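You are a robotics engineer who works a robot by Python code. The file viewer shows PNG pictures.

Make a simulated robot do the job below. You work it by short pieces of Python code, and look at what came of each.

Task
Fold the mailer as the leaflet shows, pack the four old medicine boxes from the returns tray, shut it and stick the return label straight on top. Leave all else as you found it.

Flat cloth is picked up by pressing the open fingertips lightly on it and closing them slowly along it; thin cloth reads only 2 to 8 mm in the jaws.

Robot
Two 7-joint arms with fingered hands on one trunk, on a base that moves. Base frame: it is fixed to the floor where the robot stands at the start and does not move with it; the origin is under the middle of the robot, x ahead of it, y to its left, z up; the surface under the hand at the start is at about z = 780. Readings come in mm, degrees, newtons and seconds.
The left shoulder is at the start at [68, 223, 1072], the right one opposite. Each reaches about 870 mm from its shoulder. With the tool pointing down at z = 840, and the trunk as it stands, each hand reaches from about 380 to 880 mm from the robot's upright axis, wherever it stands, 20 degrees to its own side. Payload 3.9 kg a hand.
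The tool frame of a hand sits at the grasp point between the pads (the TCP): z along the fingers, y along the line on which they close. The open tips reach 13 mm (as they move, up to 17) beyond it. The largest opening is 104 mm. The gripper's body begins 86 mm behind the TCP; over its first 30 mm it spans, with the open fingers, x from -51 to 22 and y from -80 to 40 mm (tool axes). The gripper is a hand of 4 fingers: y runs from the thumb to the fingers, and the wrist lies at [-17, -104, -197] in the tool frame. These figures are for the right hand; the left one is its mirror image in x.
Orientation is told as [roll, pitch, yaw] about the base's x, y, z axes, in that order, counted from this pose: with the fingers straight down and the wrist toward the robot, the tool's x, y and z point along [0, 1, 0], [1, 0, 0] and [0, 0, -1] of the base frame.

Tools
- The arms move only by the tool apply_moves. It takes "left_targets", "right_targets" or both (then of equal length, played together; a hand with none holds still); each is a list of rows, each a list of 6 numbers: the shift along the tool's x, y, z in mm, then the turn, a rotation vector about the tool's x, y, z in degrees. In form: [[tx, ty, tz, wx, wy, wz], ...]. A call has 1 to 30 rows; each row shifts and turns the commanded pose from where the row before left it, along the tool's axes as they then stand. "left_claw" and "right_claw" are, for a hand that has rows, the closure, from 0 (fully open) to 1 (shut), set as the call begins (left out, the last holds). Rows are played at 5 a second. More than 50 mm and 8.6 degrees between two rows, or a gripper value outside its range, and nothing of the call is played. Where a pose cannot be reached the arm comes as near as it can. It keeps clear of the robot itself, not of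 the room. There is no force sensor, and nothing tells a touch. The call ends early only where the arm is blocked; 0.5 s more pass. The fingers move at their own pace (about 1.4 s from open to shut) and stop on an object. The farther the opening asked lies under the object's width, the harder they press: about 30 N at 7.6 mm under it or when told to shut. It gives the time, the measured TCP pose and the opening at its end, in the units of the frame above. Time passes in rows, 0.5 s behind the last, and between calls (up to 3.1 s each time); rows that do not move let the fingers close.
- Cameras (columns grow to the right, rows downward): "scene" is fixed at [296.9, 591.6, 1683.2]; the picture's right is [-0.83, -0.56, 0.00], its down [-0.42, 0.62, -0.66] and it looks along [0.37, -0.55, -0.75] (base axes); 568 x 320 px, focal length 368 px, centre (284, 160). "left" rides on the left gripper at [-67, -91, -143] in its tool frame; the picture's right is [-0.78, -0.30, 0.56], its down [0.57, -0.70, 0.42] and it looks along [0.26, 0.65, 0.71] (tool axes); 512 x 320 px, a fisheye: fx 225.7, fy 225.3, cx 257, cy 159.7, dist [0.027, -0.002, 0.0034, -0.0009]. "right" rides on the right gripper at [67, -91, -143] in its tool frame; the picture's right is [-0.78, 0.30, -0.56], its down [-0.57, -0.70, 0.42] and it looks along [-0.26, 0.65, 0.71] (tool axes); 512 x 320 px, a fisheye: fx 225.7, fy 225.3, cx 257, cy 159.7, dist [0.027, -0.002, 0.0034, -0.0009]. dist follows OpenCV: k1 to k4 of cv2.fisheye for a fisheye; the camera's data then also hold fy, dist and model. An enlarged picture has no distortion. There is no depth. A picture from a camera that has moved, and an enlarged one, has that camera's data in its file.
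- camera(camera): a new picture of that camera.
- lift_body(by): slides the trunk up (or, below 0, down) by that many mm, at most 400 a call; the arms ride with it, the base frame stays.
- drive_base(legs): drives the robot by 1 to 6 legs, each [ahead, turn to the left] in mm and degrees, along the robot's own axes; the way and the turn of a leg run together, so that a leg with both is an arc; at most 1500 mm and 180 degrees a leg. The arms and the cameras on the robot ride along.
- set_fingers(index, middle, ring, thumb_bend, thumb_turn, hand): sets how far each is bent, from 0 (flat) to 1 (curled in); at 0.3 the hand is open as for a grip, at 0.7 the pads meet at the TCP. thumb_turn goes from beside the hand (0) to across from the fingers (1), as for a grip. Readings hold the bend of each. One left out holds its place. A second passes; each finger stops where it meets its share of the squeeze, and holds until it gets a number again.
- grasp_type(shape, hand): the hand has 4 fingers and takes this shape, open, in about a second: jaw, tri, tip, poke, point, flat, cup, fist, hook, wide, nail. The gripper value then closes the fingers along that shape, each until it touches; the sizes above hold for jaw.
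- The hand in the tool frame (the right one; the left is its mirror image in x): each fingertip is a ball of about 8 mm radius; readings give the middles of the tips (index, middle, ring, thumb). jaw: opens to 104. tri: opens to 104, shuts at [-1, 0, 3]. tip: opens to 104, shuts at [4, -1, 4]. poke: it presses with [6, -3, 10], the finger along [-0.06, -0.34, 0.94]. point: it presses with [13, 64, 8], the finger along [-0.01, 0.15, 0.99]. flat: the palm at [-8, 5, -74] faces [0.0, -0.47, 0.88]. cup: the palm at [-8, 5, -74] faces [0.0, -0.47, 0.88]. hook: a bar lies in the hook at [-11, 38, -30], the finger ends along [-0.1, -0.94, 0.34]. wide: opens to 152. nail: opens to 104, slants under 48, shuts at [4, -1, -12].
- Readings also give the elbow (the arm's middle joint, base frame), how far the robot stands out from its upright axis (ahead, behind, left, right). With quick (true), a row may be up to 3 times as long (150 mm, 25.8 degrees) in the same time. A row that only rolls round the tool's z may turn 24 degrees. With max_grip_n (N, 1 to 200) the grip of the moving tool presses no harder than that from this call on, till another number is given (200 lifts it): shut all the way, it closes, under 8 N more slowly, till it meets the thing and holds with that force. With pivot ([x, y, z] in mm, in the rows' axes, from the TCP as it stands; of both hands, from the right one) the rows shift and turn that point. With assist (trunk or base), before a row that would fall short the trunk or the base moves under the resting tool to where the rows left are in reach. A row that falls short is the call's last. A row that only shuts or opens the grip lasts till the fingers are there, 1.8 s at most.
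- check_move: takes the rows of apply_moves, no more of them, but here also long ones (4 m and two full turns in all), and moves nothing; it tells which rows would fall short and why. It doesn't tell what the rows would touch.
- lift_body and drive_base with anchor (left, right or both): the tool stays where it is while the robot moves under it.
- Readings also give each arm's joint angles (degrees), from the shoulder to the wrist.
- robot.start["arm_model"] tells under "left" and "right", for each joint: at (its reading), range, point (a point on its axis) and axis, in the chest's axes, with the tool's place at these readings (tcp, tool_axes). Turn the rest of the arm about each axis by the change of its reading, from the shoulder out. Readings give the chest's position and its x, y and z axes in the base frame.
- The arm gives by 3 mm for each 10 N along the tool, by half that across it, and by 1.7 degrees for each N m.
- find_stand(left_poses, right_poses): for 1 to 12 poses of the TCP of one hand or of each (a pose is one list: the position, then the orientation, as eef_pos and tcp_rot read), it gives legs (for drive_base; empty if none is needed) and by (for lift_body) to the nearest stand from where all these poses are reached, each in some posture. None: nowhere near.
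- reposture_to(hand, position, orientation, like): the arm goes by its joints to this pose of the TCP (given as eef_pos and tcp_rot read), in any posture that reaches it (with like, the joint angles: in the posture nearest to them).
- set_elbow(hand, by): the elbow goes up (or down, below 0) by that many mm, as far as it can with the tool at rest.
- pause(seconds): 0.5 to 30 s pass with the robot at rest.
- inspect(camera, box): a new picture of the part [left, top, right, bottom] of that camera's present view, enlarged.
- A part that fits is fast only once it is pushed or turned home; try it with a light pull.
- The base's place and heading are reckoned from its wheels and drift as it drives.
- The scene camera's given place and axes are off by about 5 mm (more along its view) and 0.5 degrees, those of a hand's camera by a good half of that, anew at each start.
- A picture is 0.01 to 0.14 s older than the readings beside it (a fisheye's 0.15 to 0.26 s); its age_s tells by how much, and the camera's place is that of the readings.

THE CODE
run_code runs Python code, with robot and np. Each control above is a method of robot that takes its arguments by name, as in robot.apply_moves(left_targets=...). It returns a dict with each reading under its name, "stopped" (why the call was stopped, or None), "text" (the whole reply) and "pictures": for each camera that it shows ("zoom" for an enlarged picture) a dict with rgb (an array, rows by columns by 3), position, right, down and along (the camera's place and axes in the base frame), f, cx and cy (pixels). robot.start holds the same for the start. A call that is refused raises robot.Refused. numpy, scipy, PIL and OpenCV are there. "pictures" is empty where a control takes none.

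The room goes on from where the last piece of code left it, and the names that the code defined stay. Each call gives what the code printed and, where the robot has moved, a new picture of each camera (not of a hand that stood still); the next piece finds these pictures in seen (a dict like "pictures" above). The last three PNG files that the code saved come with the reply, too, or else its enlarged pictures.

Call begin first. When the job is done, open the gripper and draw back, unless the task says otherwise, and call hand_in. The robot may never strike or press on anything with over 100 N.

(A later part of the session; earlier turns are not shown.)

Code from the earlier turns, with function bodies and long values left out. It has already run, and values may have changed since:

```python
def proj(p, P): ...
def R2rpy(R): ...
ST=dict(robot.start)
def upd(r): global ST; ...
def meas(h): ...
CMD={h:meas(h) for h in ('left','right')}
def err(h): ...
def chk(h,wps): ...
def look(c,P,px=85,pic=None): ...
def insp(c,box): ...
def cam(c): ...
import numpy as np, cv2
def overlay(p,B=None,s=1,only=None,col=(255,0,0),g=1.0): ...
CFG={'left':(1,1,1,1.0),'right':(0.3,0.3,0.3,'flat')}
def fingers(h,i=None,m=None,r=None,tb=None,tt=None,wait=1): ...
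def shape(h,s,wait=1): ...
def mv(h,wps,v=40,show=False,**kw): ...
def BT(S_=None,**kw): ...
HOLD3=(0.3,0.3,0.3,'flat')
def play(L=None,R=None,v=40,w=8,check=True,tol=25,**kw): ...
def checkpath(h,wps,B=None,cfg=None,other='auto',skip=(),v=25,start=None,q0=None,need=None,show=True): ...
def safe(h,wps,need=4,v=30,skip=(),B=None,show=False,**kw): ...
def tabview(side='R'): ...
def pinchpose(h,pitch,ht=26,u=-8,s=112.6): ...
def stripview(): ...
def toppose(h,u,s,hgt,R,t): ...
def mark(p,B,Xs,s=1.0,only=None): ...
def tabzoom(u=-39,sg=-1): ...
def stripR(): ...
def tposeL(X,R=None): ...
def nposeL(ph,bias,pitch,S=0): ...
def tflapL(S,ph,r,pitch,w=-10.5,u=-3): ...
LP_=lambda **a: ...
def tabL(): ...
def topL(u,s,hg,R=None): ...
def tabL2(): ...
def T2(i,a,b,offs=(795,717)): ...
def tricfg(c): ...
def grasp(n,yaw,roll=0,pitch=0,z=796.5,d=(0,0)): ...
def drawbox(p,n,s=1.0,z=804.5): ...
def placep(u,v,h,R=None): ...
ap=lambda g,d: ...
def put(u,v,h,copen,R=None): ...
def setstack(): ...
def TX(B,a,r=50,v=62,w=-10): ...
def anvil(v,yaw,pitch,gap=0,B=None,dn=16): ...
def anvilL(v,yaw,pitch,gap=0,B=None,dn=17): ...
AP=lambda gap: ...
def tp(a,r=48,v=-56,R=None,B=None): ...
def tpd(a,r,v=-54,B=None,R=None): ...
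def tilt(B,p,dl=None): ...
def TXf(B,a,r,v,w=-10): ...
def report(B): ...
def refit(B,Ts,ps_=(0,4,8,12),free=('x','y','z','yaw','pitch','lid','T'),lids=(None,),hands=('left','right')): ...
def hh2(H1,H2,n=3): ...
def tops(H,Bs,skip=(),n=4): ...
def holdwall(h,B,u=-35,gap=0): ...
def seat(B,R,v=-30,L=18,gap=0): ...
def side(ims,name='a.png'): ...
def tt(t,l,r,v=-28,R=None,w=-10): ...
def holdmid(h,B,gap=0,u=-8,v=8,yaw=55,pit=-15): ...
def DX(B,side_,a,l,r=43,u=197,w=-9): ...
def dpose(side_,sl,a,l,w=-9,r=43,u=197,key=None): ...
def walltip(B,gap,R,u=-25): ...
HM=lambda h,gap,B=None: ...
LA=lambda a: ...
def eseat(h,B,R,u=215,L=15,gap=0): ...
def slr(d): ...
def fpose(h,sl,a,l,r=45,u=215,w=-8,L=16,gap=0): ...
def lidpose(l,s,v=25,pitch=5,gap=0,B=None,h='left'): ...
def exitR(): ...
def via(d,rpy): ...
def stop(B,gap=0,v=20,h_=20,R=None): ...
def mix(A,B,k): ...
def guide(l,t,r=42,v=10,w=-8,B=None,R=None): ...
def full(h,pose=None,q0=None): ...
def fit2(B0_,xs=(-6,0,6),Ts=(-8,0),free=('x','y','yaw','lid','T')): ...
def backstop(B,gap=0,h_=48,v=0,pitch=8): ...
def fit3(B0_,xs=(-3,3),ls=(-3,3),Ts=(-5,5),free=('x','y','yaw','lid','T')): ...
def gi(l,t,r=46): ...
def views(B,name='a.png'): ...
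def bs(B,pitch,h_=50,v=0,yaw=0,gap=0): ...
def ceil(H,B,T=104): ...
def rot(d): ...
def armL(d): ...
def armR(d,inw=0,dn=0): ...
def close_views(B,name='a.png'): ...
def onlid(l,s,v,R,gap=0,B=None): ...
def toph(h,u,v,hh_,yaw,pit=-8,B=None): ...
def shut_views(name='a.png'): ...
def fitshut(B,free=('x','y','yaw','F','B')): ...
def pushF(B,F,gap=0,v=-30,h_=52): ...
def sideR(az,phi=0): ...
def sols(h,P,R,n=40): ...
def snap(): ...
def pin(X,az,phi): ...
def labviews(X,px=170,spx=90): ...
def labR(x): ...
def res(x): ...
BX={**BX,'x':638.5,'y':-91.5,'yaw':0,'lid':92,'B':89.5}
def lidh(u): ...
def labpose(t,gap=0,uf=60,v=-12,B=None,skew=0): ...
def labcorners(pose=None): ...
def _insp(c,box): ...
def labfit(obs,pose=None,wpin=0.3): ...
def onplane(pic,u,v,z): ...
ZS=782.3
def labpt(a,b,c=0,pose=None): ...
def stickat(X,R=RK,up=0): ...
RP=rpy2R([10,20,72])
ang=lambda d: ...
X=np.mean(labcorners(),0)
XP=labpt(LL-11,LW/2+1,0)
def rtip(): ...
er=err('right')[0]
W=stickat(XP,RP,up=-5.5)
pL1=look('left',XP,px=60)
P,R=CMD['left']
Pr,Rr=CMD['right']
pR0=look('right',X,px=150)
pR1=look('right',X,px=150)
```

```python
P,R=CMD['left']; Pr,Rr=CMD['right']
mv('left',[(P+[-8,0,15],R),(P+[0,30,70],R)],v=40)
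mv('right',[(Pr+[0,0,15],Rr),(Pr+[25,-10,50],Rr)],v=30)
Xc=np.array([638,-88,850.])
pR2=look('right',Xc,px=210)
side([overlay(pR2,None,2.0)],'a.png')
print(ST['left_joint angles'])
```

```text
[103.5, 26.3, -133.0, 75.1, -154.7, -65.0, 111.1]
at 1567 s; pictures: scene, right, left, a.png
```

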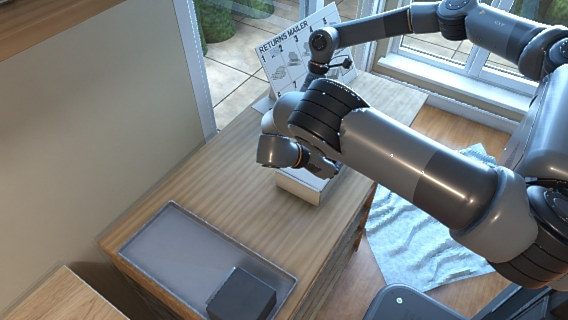

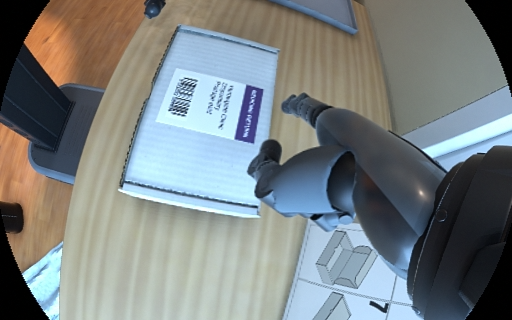

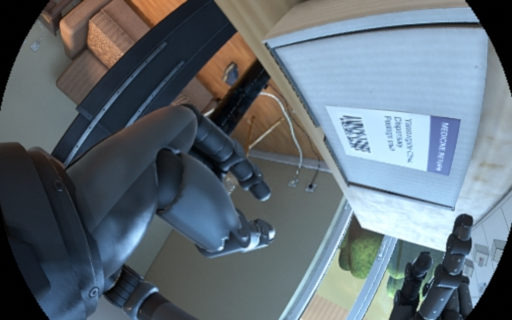

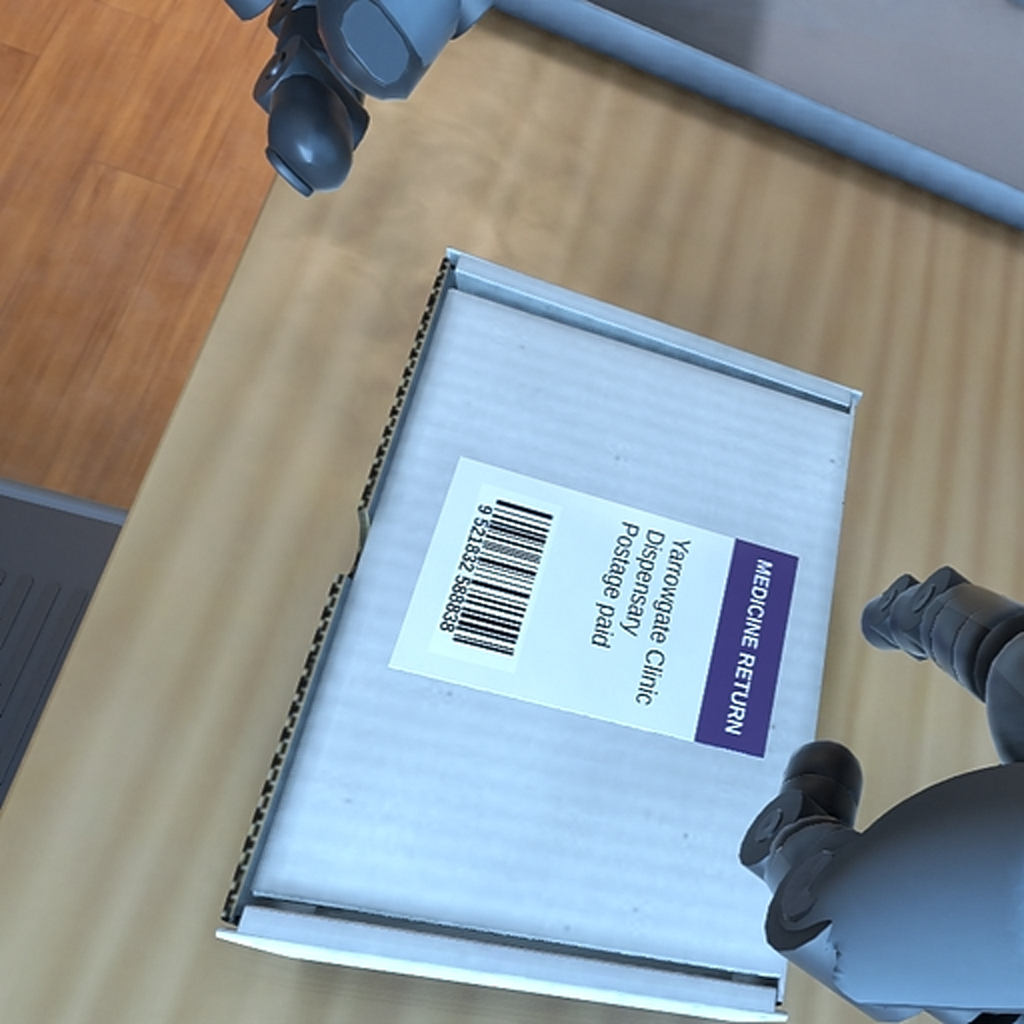

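```python
c={}
for n,(u,v),h in (('FR',(252,894),65),('BR',(779,976),69),('BL',(850,412),69),('FL',(449,289),65),('l00',(461,458),66),('l10',(798,557),69),('l11',(763,757),69),('l01',(388,666),66)):
    c[n]=onplane(pR2,u/2,v/2,ZS+h); print(n,c[n].round(1))
print('lid',ang(c['BR']-c['FR']),ang(c['BL']-c['FL']),ang(c['BL']-c['BR'])-90,ang(c['FL']-c['FR'])-90)
print('label',ang(c['l10']-c['l00']),ang(c['l11']-c['l01']),ang(c['l10']-c['l11'])-90,ang(c['l00']-c['l01'])-90)
p1=look('left',np.array([585,-50,849.]),px=50); p2=look('left',np.array([695,-50,852.]),px=50); p3=look('right',np.array([583,-126,849.]),px=50)
side([overlay(p,None,1.2) for p in (p1,p2,p3)],'a.png')
```

```text
FR [ 567.2 -194.1  847.3]
BR [ 712.4 -192.9  851.3]
BL [711.3  20.2 851.3]
FL [565.6  17.4 847.3]
l00 [585.  -46.9 848.3]
l10 [699.4 -48.6 851.3]
l11 [ 697.5 -125.   851.3]
l01 [ 582.6 -122.8  848.3]
lid 0.4675580089188001 1.09148902819585 0.28133065237362587 0.43316562108223877
label -0.828102202911564 -1.109798986771395 -1.417413976251268 -1.8266776119400276
at 1567 s; pictures: a.png
```

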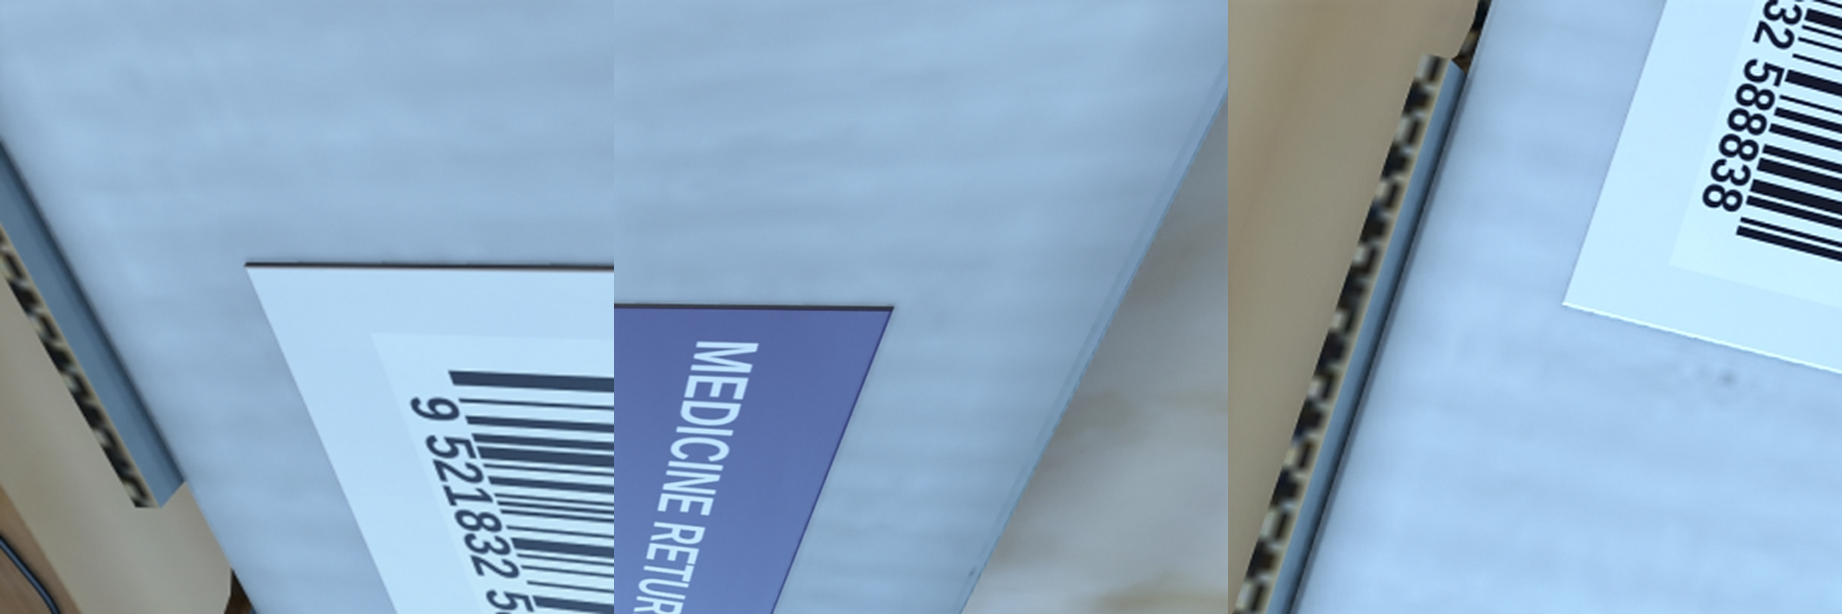

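```python
pa=cam('right'); pb=cam('left'); ps=cam('scene')
for n,X_ in (('s8',[790,-560,880]),('s7',[800,-470,880]),('mid',[820,-400,920])):
    print(n,[np.round(proj(p,np.array(X_,float))) for p in (pa,pb,ps)])
p1=insp('right',[290,215,420,320]); p2=insp('scene',[290,50,370,110])
side([overlay(p1,None,1.4),overlay(p2,None,1.4)],'a.png')
```

```text
s8 [array([283., 460.]), array([450., 283.]), array([346.,  59.])]
s7 [array([302., 421.]), array([463., 280.]), array([332.,  69.])]
mid [array([347., 396.]), array([474., 299.]), array([319.,  67.])]
at 1567 s; pictures: a.png
```

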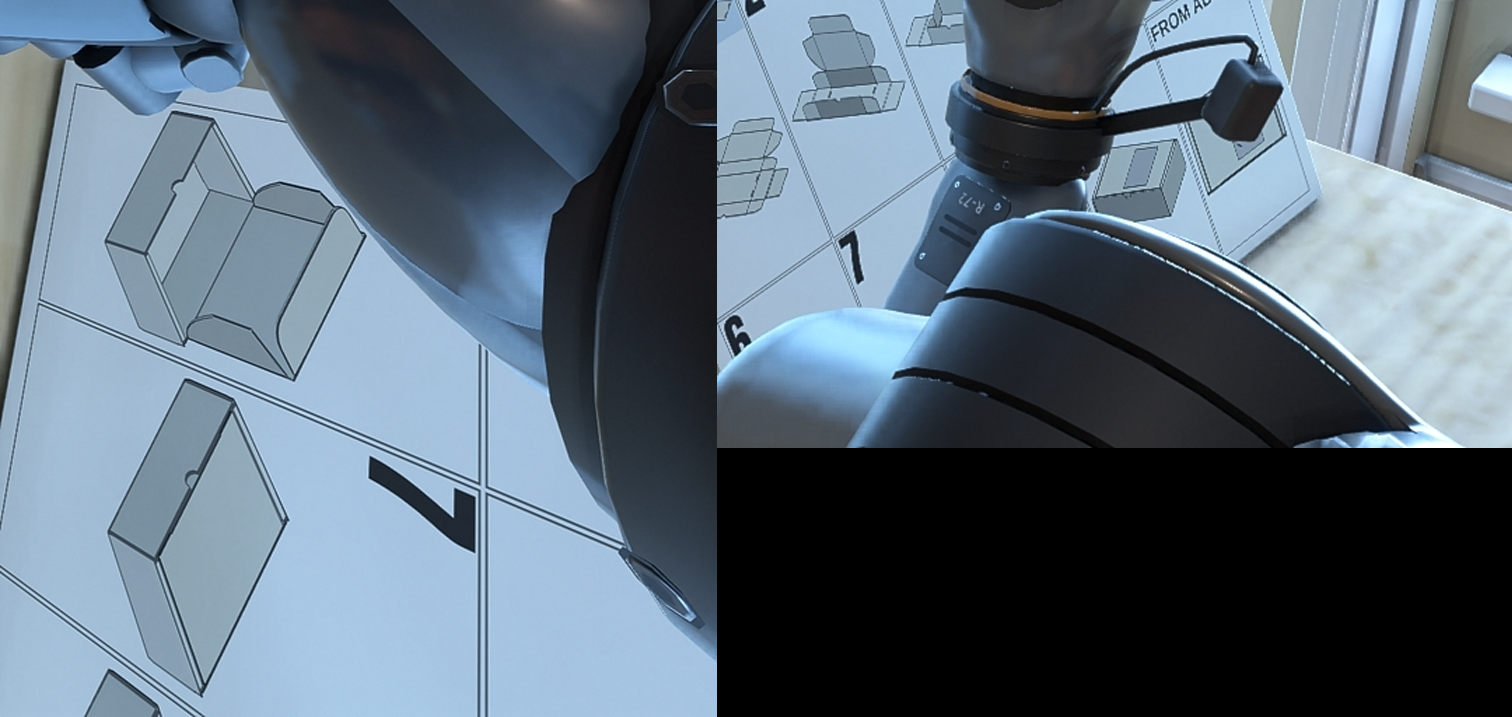

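```python
P,R=CMD['left']
w=[(P+[10,20,35],R),pin([650,60,990],-45,53),pin([660,190,1000],0,50)]
r=safe('left',w,v=70)
print(ST['left_joint angles'],meas('left')[0])
```

```text
left path: ik 0.1 margin 4 j2 82 hh 137 | index/RL 87@0 index/F 88@0 index/IL 88@0 index/SL 89@0 index/lid 91@0 of 19
[73.8, 83.0, -114.3, 119.1, -54.5, -29.7, 18.3] [655.1 188.6 999.8]
at 1570 s; pictures: scene, left
```

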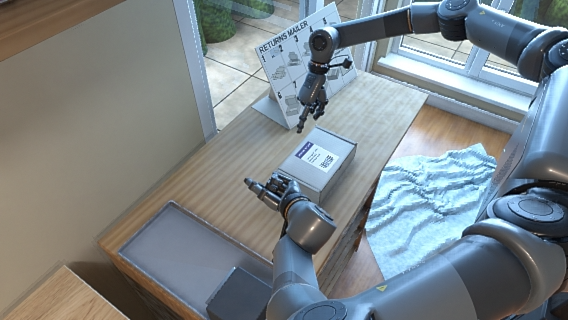

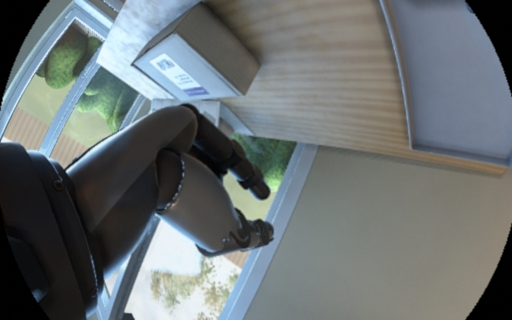

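```python
Pr,Rr=CMD['right']
mv('right',[(Pr+[-30,0,45],Rr)],v=50)
shape('right','flat'); fingers('right',.3,.3,.3); CFG['right']=HOLD3
upd(robot.apply_moves(right_targets=[[0]*6],max_grip_n=200))
print(ST['right_fingertips'],ST['right_bend'])
BX.update(x=639,y=-87.5,yaw=0.4)
for u,v in ((2,0),(-25,22),(30,22),(30,-22),(-25,-22)):
    W=toph('right',u,v,lidh(u)+2,75)
    print(u,v,W[0].round(),tops(full('right',W),[BT()],n=5))
```

```text
[[11.9, 58.8, 2.8], [-10.8, 60.6, 4.2], [-34.8, 60.2, 0.9], [41.0, 55.7, -46.1]] [0.31, 0.3, 0.3, 0.36, 0.01]
2 0 [ 615. -143.  856.] [(3.4, ('middle', 'lid')), (4.7, ('ring', 'lid')), (5.9, ('index', 'lid')), (29.0, ('middle', 'top')), (30.9, ('index', 'top'))]
-25 22 [ 588. -121.  855.] [(3.1, ('middle', 'lid')), (4.5, ('ring', 'lid')), (5.6, ('index', 'lid')), (17.9, ('index', 'T')), (21.2, ('index', 'F'))]
30 22 [ 643. -121.  857.] [(3.7, ('middle', 'lid')), (5.0, ('ring', 'lid')), (6.2, ('index', 'lid')), (16.6, ('ring', 'B')), (31.7, ('middle', 'top'))]
30 -22 [ 644. -165.  857.] [(3.7, ('middle', 'lid')), (5.0, ('ring', 'lid')), (6.2, ('index', 'lid')), (16.6, ('ring', 'B')), (31.8, ('middle', 'top'))]
-25 -22 [ 589. -165.  855.] [(3.1, ('middle', 'lid')), (4.5, ('ring', 'lid')), (5.6, ('index', 'lid')), (17.9, ('index', 'T')), (21.2, ('index', 'F'))]
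at 1576 s; pictures: scene, right
```

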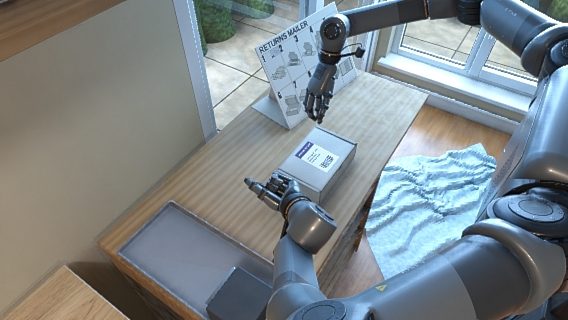

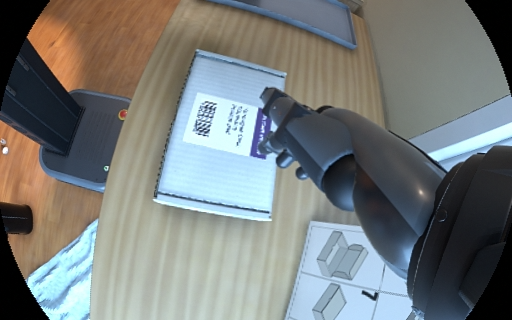

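```python
def press(u,v,d=9,hold=1.0,yaw=75,pic=False):
    safe('right',[toph('right',u,v,lidh(u)+14,yaw)],v=50,need=3)
    mv('right',[toph('right',u,v,lidh(u)+1,yaw)],v=20); e0=err('right')[0]
    mv('right',[toph('right',u,v,lidh(u)-d,yaw)],v=12)
    upd(robot.pause(seconds=hold))
    print((u,v),'err',(err('right')[0]-e0).round(1),'tips',ST['right_fingertips'][:3])
    out=None
    if pic: out=(look('scene',Xc,px=90),look('right',Xc,px=200),look('left',Xc,px=110))
    mv('right',[toph('right',u,v,lidh(u)+14,yaw)],v=30)
    return out
o=press(2,0,pic=True,hold=2)
side([overlay(p,None,1.2) for p in o],'a.png')
```

```text
right path: ik 0.0 margin 47 j2 65 hh 230 | middle/lid 15@7 ring/lid 17@7 index/lid 18@7 middle/top 41@7 index/top 43@7 of 7
(2, 0) err [1.  0.3 5.6] tips [[11.9, 58.8, 2.8], [-11.2, 61.1, 2.3], [-34.8, 59.2, 1.3]]
at 1582 s; pictures: scene, right, a.png
```

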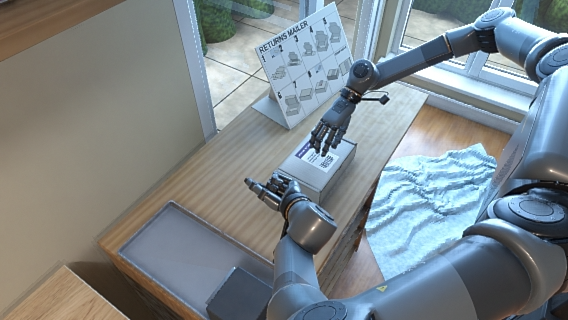

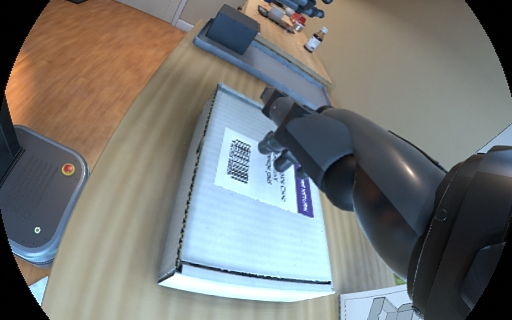

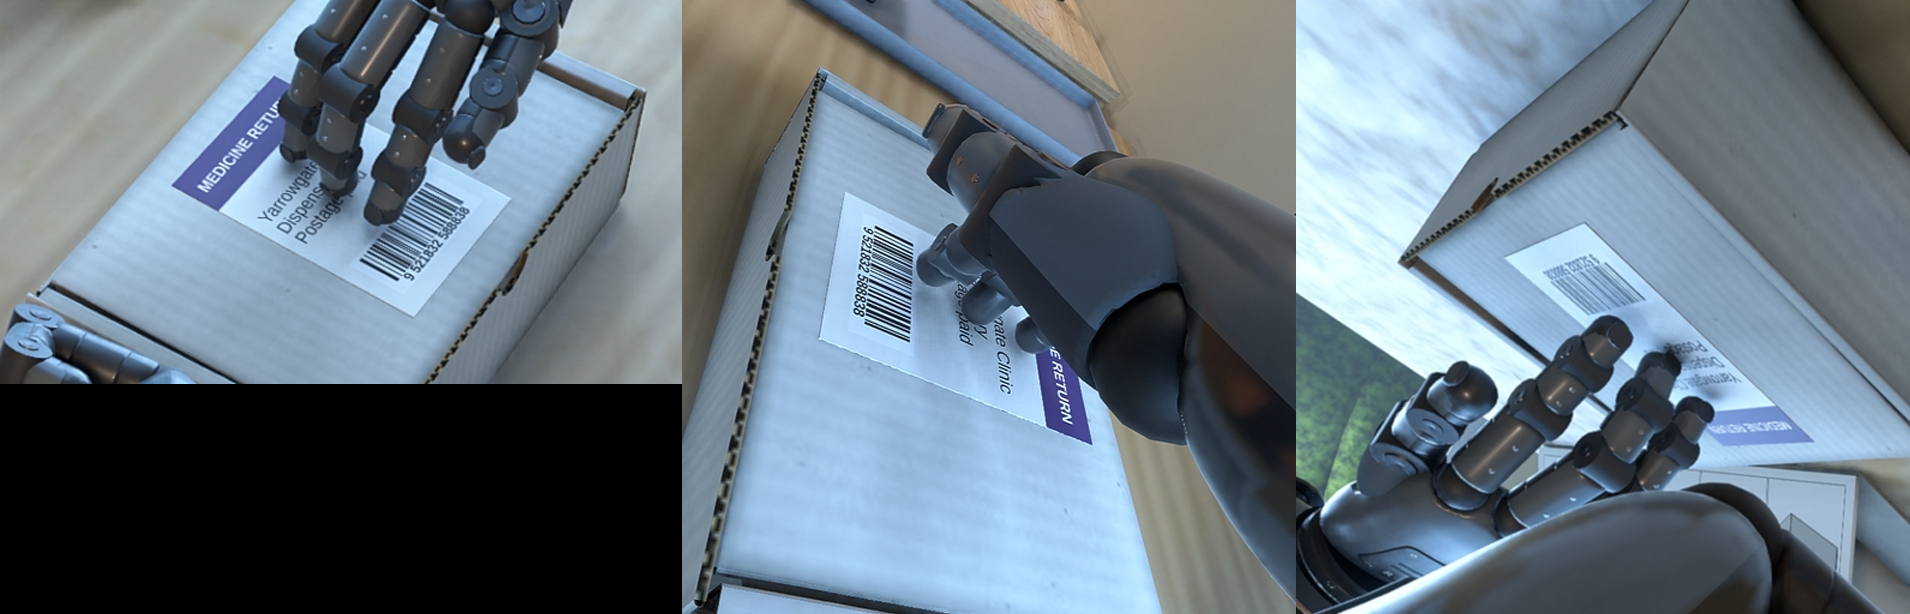

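```python
for u,v in ((28,22),(28,-22),(-22,-22),(-22,22)):
    press(u,v,d=7,hold=0.8,yaw=85)
safe('right',[toph('right',40,-20,lidh(0)+70,75)],v=50)
pR2=look('right',Xc,px=210); pS=look('scene',Xc,px=90)
side([overlay(pR2,None,1.8),overlay(pS,None,1.6)],'a.png')
```

```text
right path: ik 0.0 margin 61 j2 62 hh 217 | middle/lid 15@0 ring/lid 17@0 index/lid 18@0 ring/B 25@2 middle/top 41@0 of 2
(28, 22) err [0.7 0.7 6.3] tips [[11.9, 58.8, 2.8], [-10.5, 59.8, 4.3], [-35.6, 60.1, -0.8]]
right path: ik 0.0 margin 56 j2 56 hh 231 | middle/lid 16@1 ring/lid 17@1 index/lid 18@1 ring/B 25@1 middle/top 43@0 of 2
(28, -22) err [0.6 0.5 8.5] tips [[11.9, 58.8, 2.8], [-11.6, 58.7, 4.8], [-35.6, 60.1, -0.8]]
right path: ik 0.0 margin 60 j2 65 hh 259 | middle/lid 15@3 ring/lid 16@3 index/lid 18@3 index/T 28@3 index/F 30@3 of 3
(-22, -22) err [-0.4  0.7  3.6] tips [[11.9, 58.8, 2.8], [-10.9, 61.2, 2.4], [-35.6, 60.1, -0.8]]
right path: ik 0.0 margin 63 j2 65 hh 218 | middle/lid 15@0 ring/lid 16@0 index/lid 18@0 index/T 28@1 index/F 30@2 of 2
(-22, 22) err [-0.2  2.2  4.6] tips [[11.9, 58.8, 2.8], [-10.7, 59.6, 3.2], [-35.6, 60.1, -0.8]]
right path: ik 0.0 margin 63 j2 66 hh 219 | middle/lid 24@0 ring/lid 26@0 index/lid 27@0 index/T 42@0 index/F 44@0 of 5
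at 1599 s; pictures: scene, right, a.png
```

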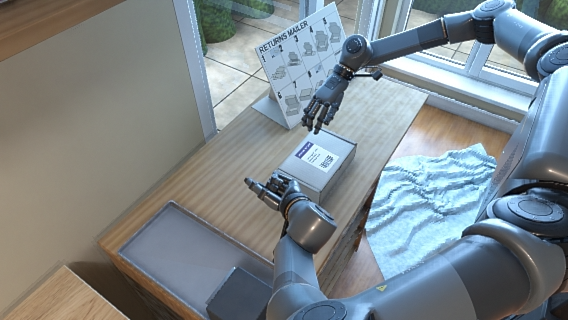

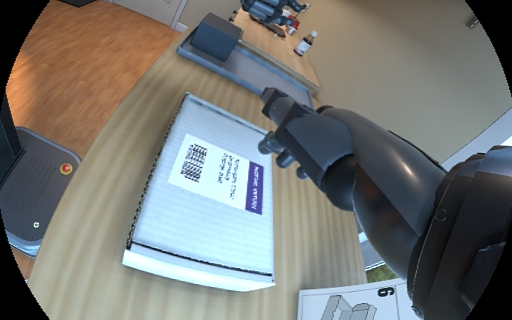

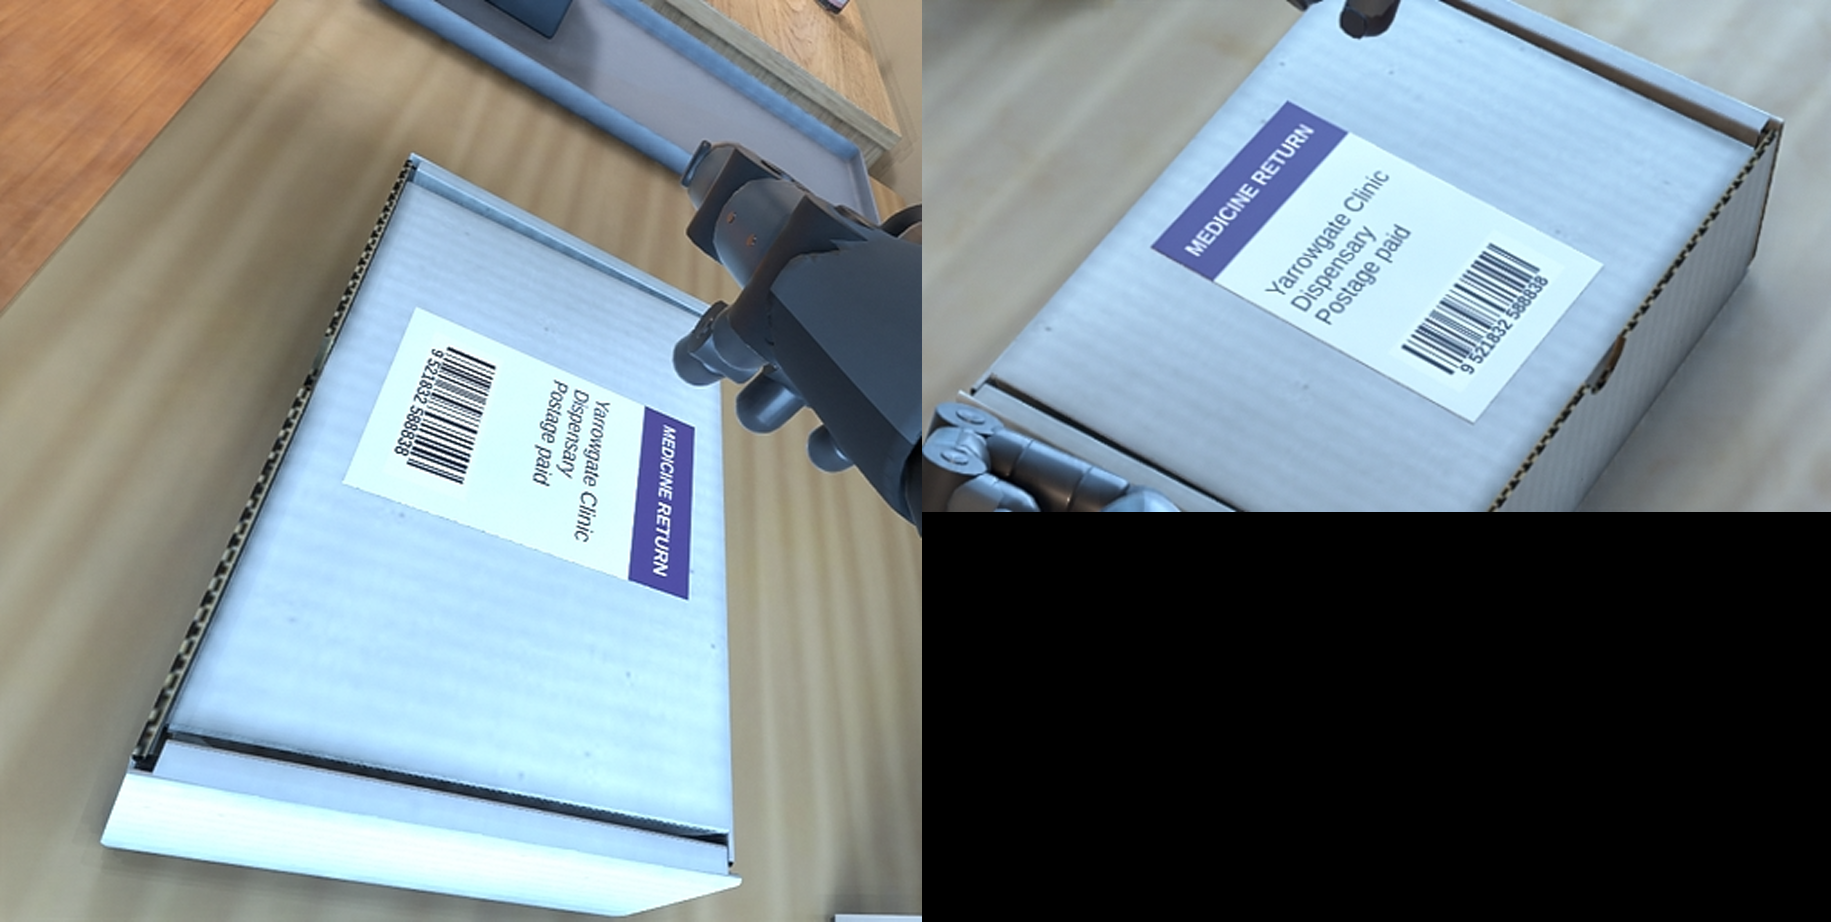

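```python
P,R=CMD['left']
shape('left','flat'); fingers('left',.3,.3,.3); CFG['left']=HOLD3
upd(robot.apply_moves(left_targets=[[0]*6],max_grip_n=200))
WLh=toph('left',10,78,lidh(10)+90,-75); WL=toph('left',10,78,lidh(10),-75)
WR=toph('right',2,-15,lidh(2),85)
print(WLh[0],R2rpy(WLh[1]))
print(chk('left',[(P+[0,0,20],R),WLh,WL])[:600])
q=checkpath('left',[(P+[0,0,20],R),WLh,WL]); print(q.round())
print(hh2(full('left',WL,q),full('right',WR)))
```

```text
[622.155  45.626 944.297] [ -3.5  -8.  -74.6]
every row is in reach
left fingertips at the last pose, as now bent (base frame): [[624.0, -14.0, 860.0], [646.0, -9.0, 857.0], [669.0, -2.0, 860.0], [596.0, -11.0, 910.0]]
left path: ik 0.0 margin 12 j2 86 hh 77 | middle/lid 1@18 ring/lid 3@18 index/lid 4@18 ring/DL 14@18 ring/IL 18@18 of 18
[ 31.  39. -45.  99.  75. -54. -33.]
[(71.9, 'index', 'index'), (72.8, 'index', 'middle'), (74.5, 'middle', 'middle')]
at 1607 s; pictures: scene, left
```

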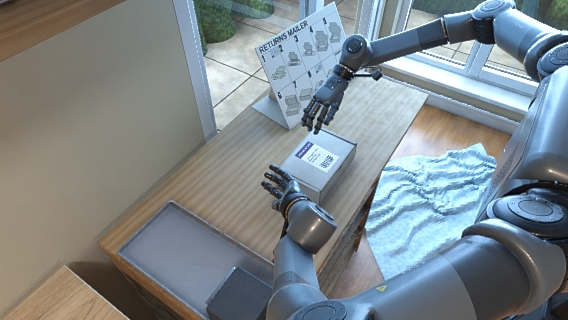

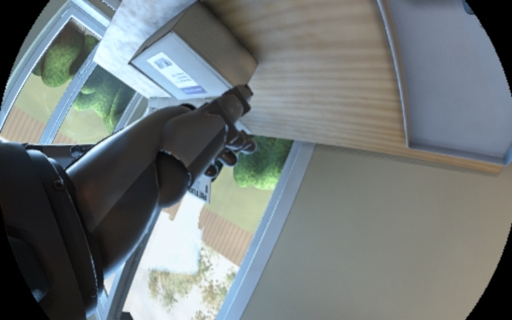

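```python
WLh=toph('left',10,70,lidh(10)+90,-75)
r=safe('left',[(P+[0,0,20],R),WLh],v=60)
print(ST['left_joint angles'],err('left'))
r=safe('left',[toph('left',10,70,lidh(10)+12,-75)],v=40)
print(ST['left_joint angles'],err('left'))
```

```text
left path: ik 0.0 margin 12 j2 85 hh 71 | middle/lid 91@15 ring/lid 93@15 index/lid 94@15 ring/RL 96@15 index/RL 96@12 of 15
[108.7, 47.4, -140.0, 106.2, 51.6, 18.9, 44.9] (array([-2.011, -0.126, -1.797]), array([ 0.078, -0.287, -0.458]))
left path: ik 0.0 margin 15 j2 53 hh 68 | middle/lid 13@5 ring/lid 15@5 index/lid 16@5 ring/DL 28@5 ring/IL 30@5 of 5
[94.2, 44.2, -133.3, 98.5, 52.1, 15.8, 37.7] (array([-2.711, -0.626, -0.097]), array([ 0.174, -0.261, -0.659]))
at 1612 s; pictures: scene, left
```

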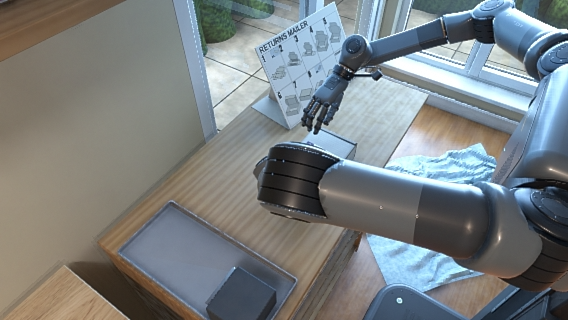

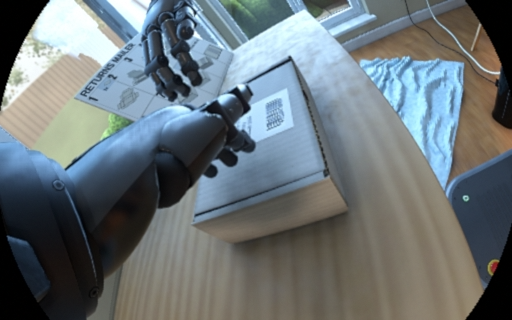

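```python
mv('left',[toph('left',10,70,lidh(10)-5,-75)],v=15); print('left err',err('left')[0])
safe('right',[toph('right',10,-5,lidh(10)+12,85)],v=40,need=3)
e0=err('right')[0]
mv('right',[toph('right',10,-5,lidh(10)-2,85)],v=10); print('right err',err('right')[0]-e0)
Xl=np.array([584,-90,849.])
pa=look('left',Xl,px=90); pa2=look('right',Xl,px=140)
mv('right',[toph('right',10,-17,lidh(10)-2,85)],v=10); print('right err',err('right')[0]-e0, ST['right_fingertips'][:3])
pb=look('left',Xl,px=90); pb2=look('right',Xl,px=140)
mv('right',[toph('right',10,-17,lidh(10)+14,85)],v=20)
side([overlay(pa,None,1.6),overlay(pb,None,1.6)],'a.png'); side([overlay(pa2,None,1.6),overlay(pb2,None,1.6)],'b.png')
```

```text
left err [-0.911  0.974  3.803]
right path: ik 0.0 margin 60 j2 65 hh 56 | middle/lid 13@4 ring/lid 15@4 index/lid 16@4 ring/B 38@4 middle/top 39@4 of 4
right err [-1.   1.6 -0.5]
right err [-0.884  0.6    2.7  ] [[11.9, 58.8, 2.8], [-10.4, 58.2, 4.0], [-35.6, 60.1, -0.8]]
at 1618 s; pictures: scene, right, left, a.png, b.png
```

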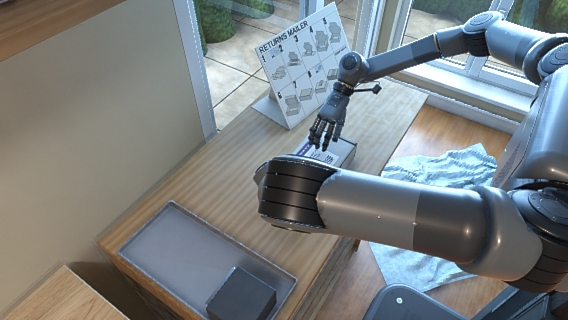

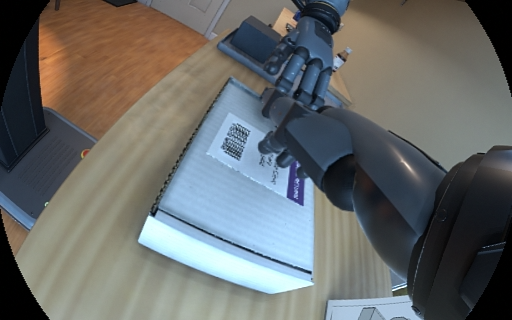

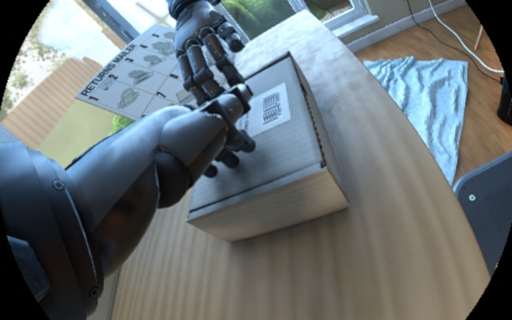

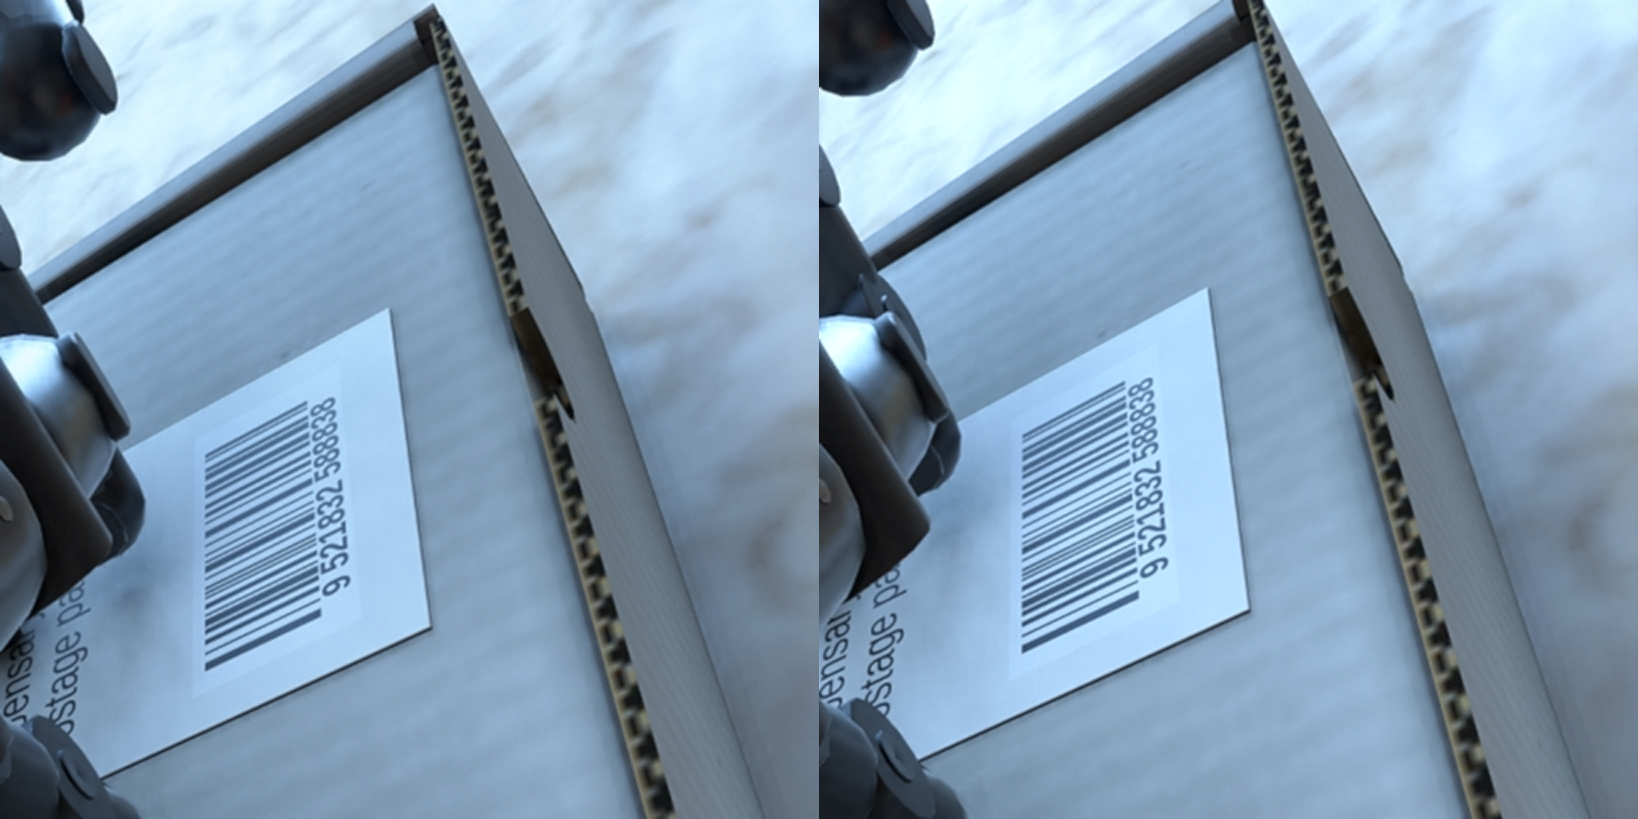

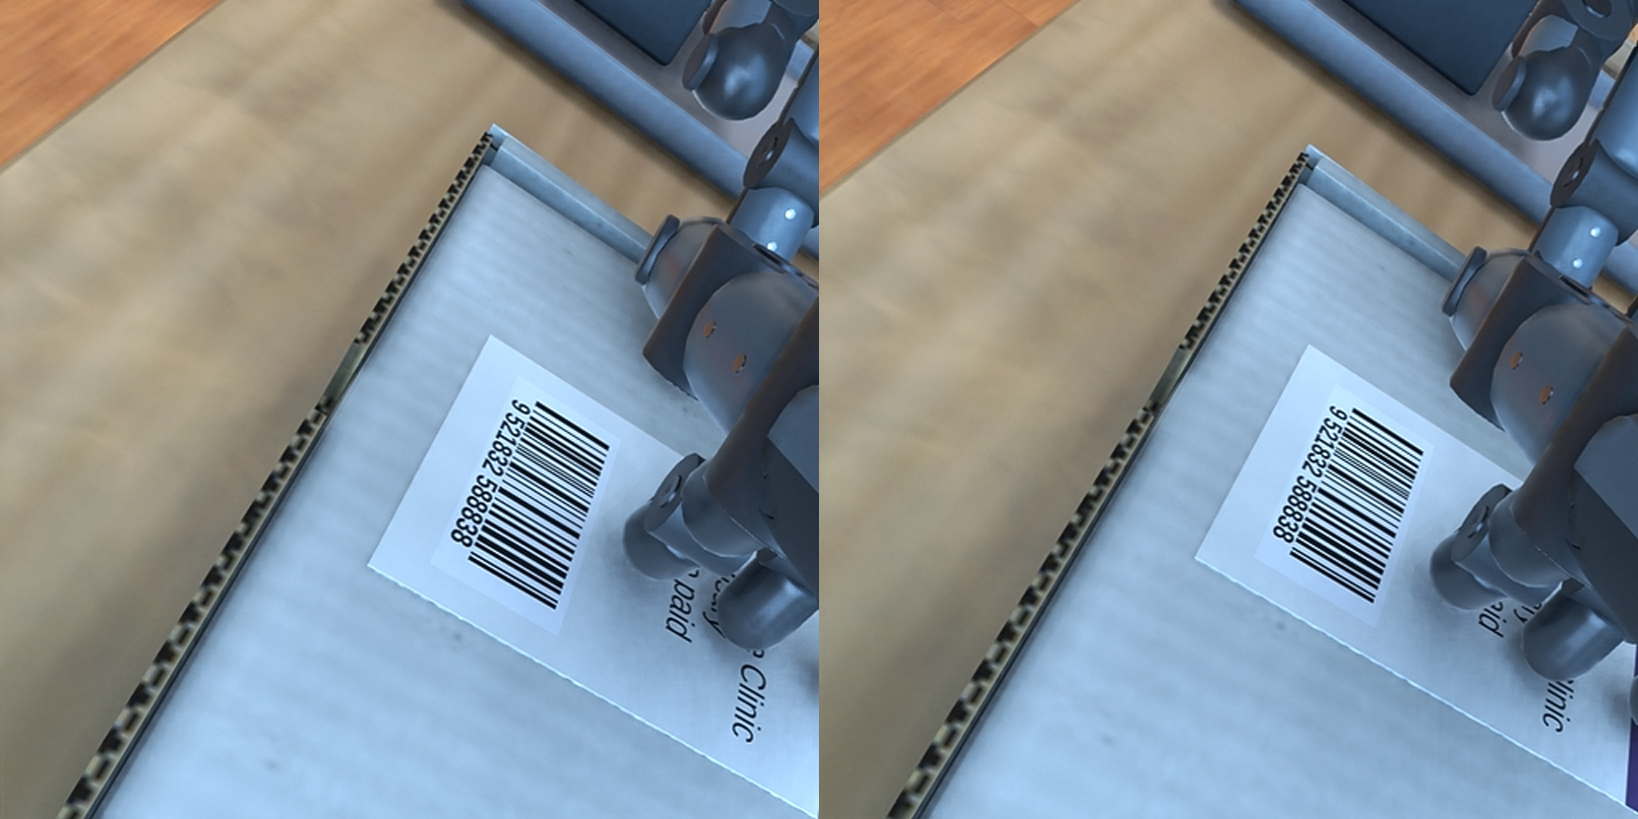

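```python
mv('right',[toph('right',10,8,lidh(10)+12,85)],v=30); e0=err('right')[0]
mv('right',[toph('right',10,8,lidh(10)-5,85)],v=10); print('right err',err('right')[0]-e0)
pa=look('left',Xl,px=90); pa2=look('right',Xl,px=160)
mv('right',[toph('right',10,-15,lidh(10)-5,85)],v=12); print('right err',err('right')[0]-e0, ST['right_fingertips'][:3])
pb=look('left',Xl,px=90); pb2=look('right',Xl,px=160)
mv('right',[toph('right',10,-15,lidh(10)+14,85)],v=20)
side([overlay(pa,None,1.6),overlay(pb,None,1.6)],'a.png'); side([overlay(pa2,None,1.6),overlay(pb2,None,1.6)],'b.png')
```

```text
right err [0.6 0.9 4.5]
right err [1.039 2.199 4.6  ] [[11.9, 58.8, 2.8], [-10.8, 59.7, 2.9], [-35.6, 60.1, -0.8]]
at 1621 s; pictures: scene, a.png, b.png
```

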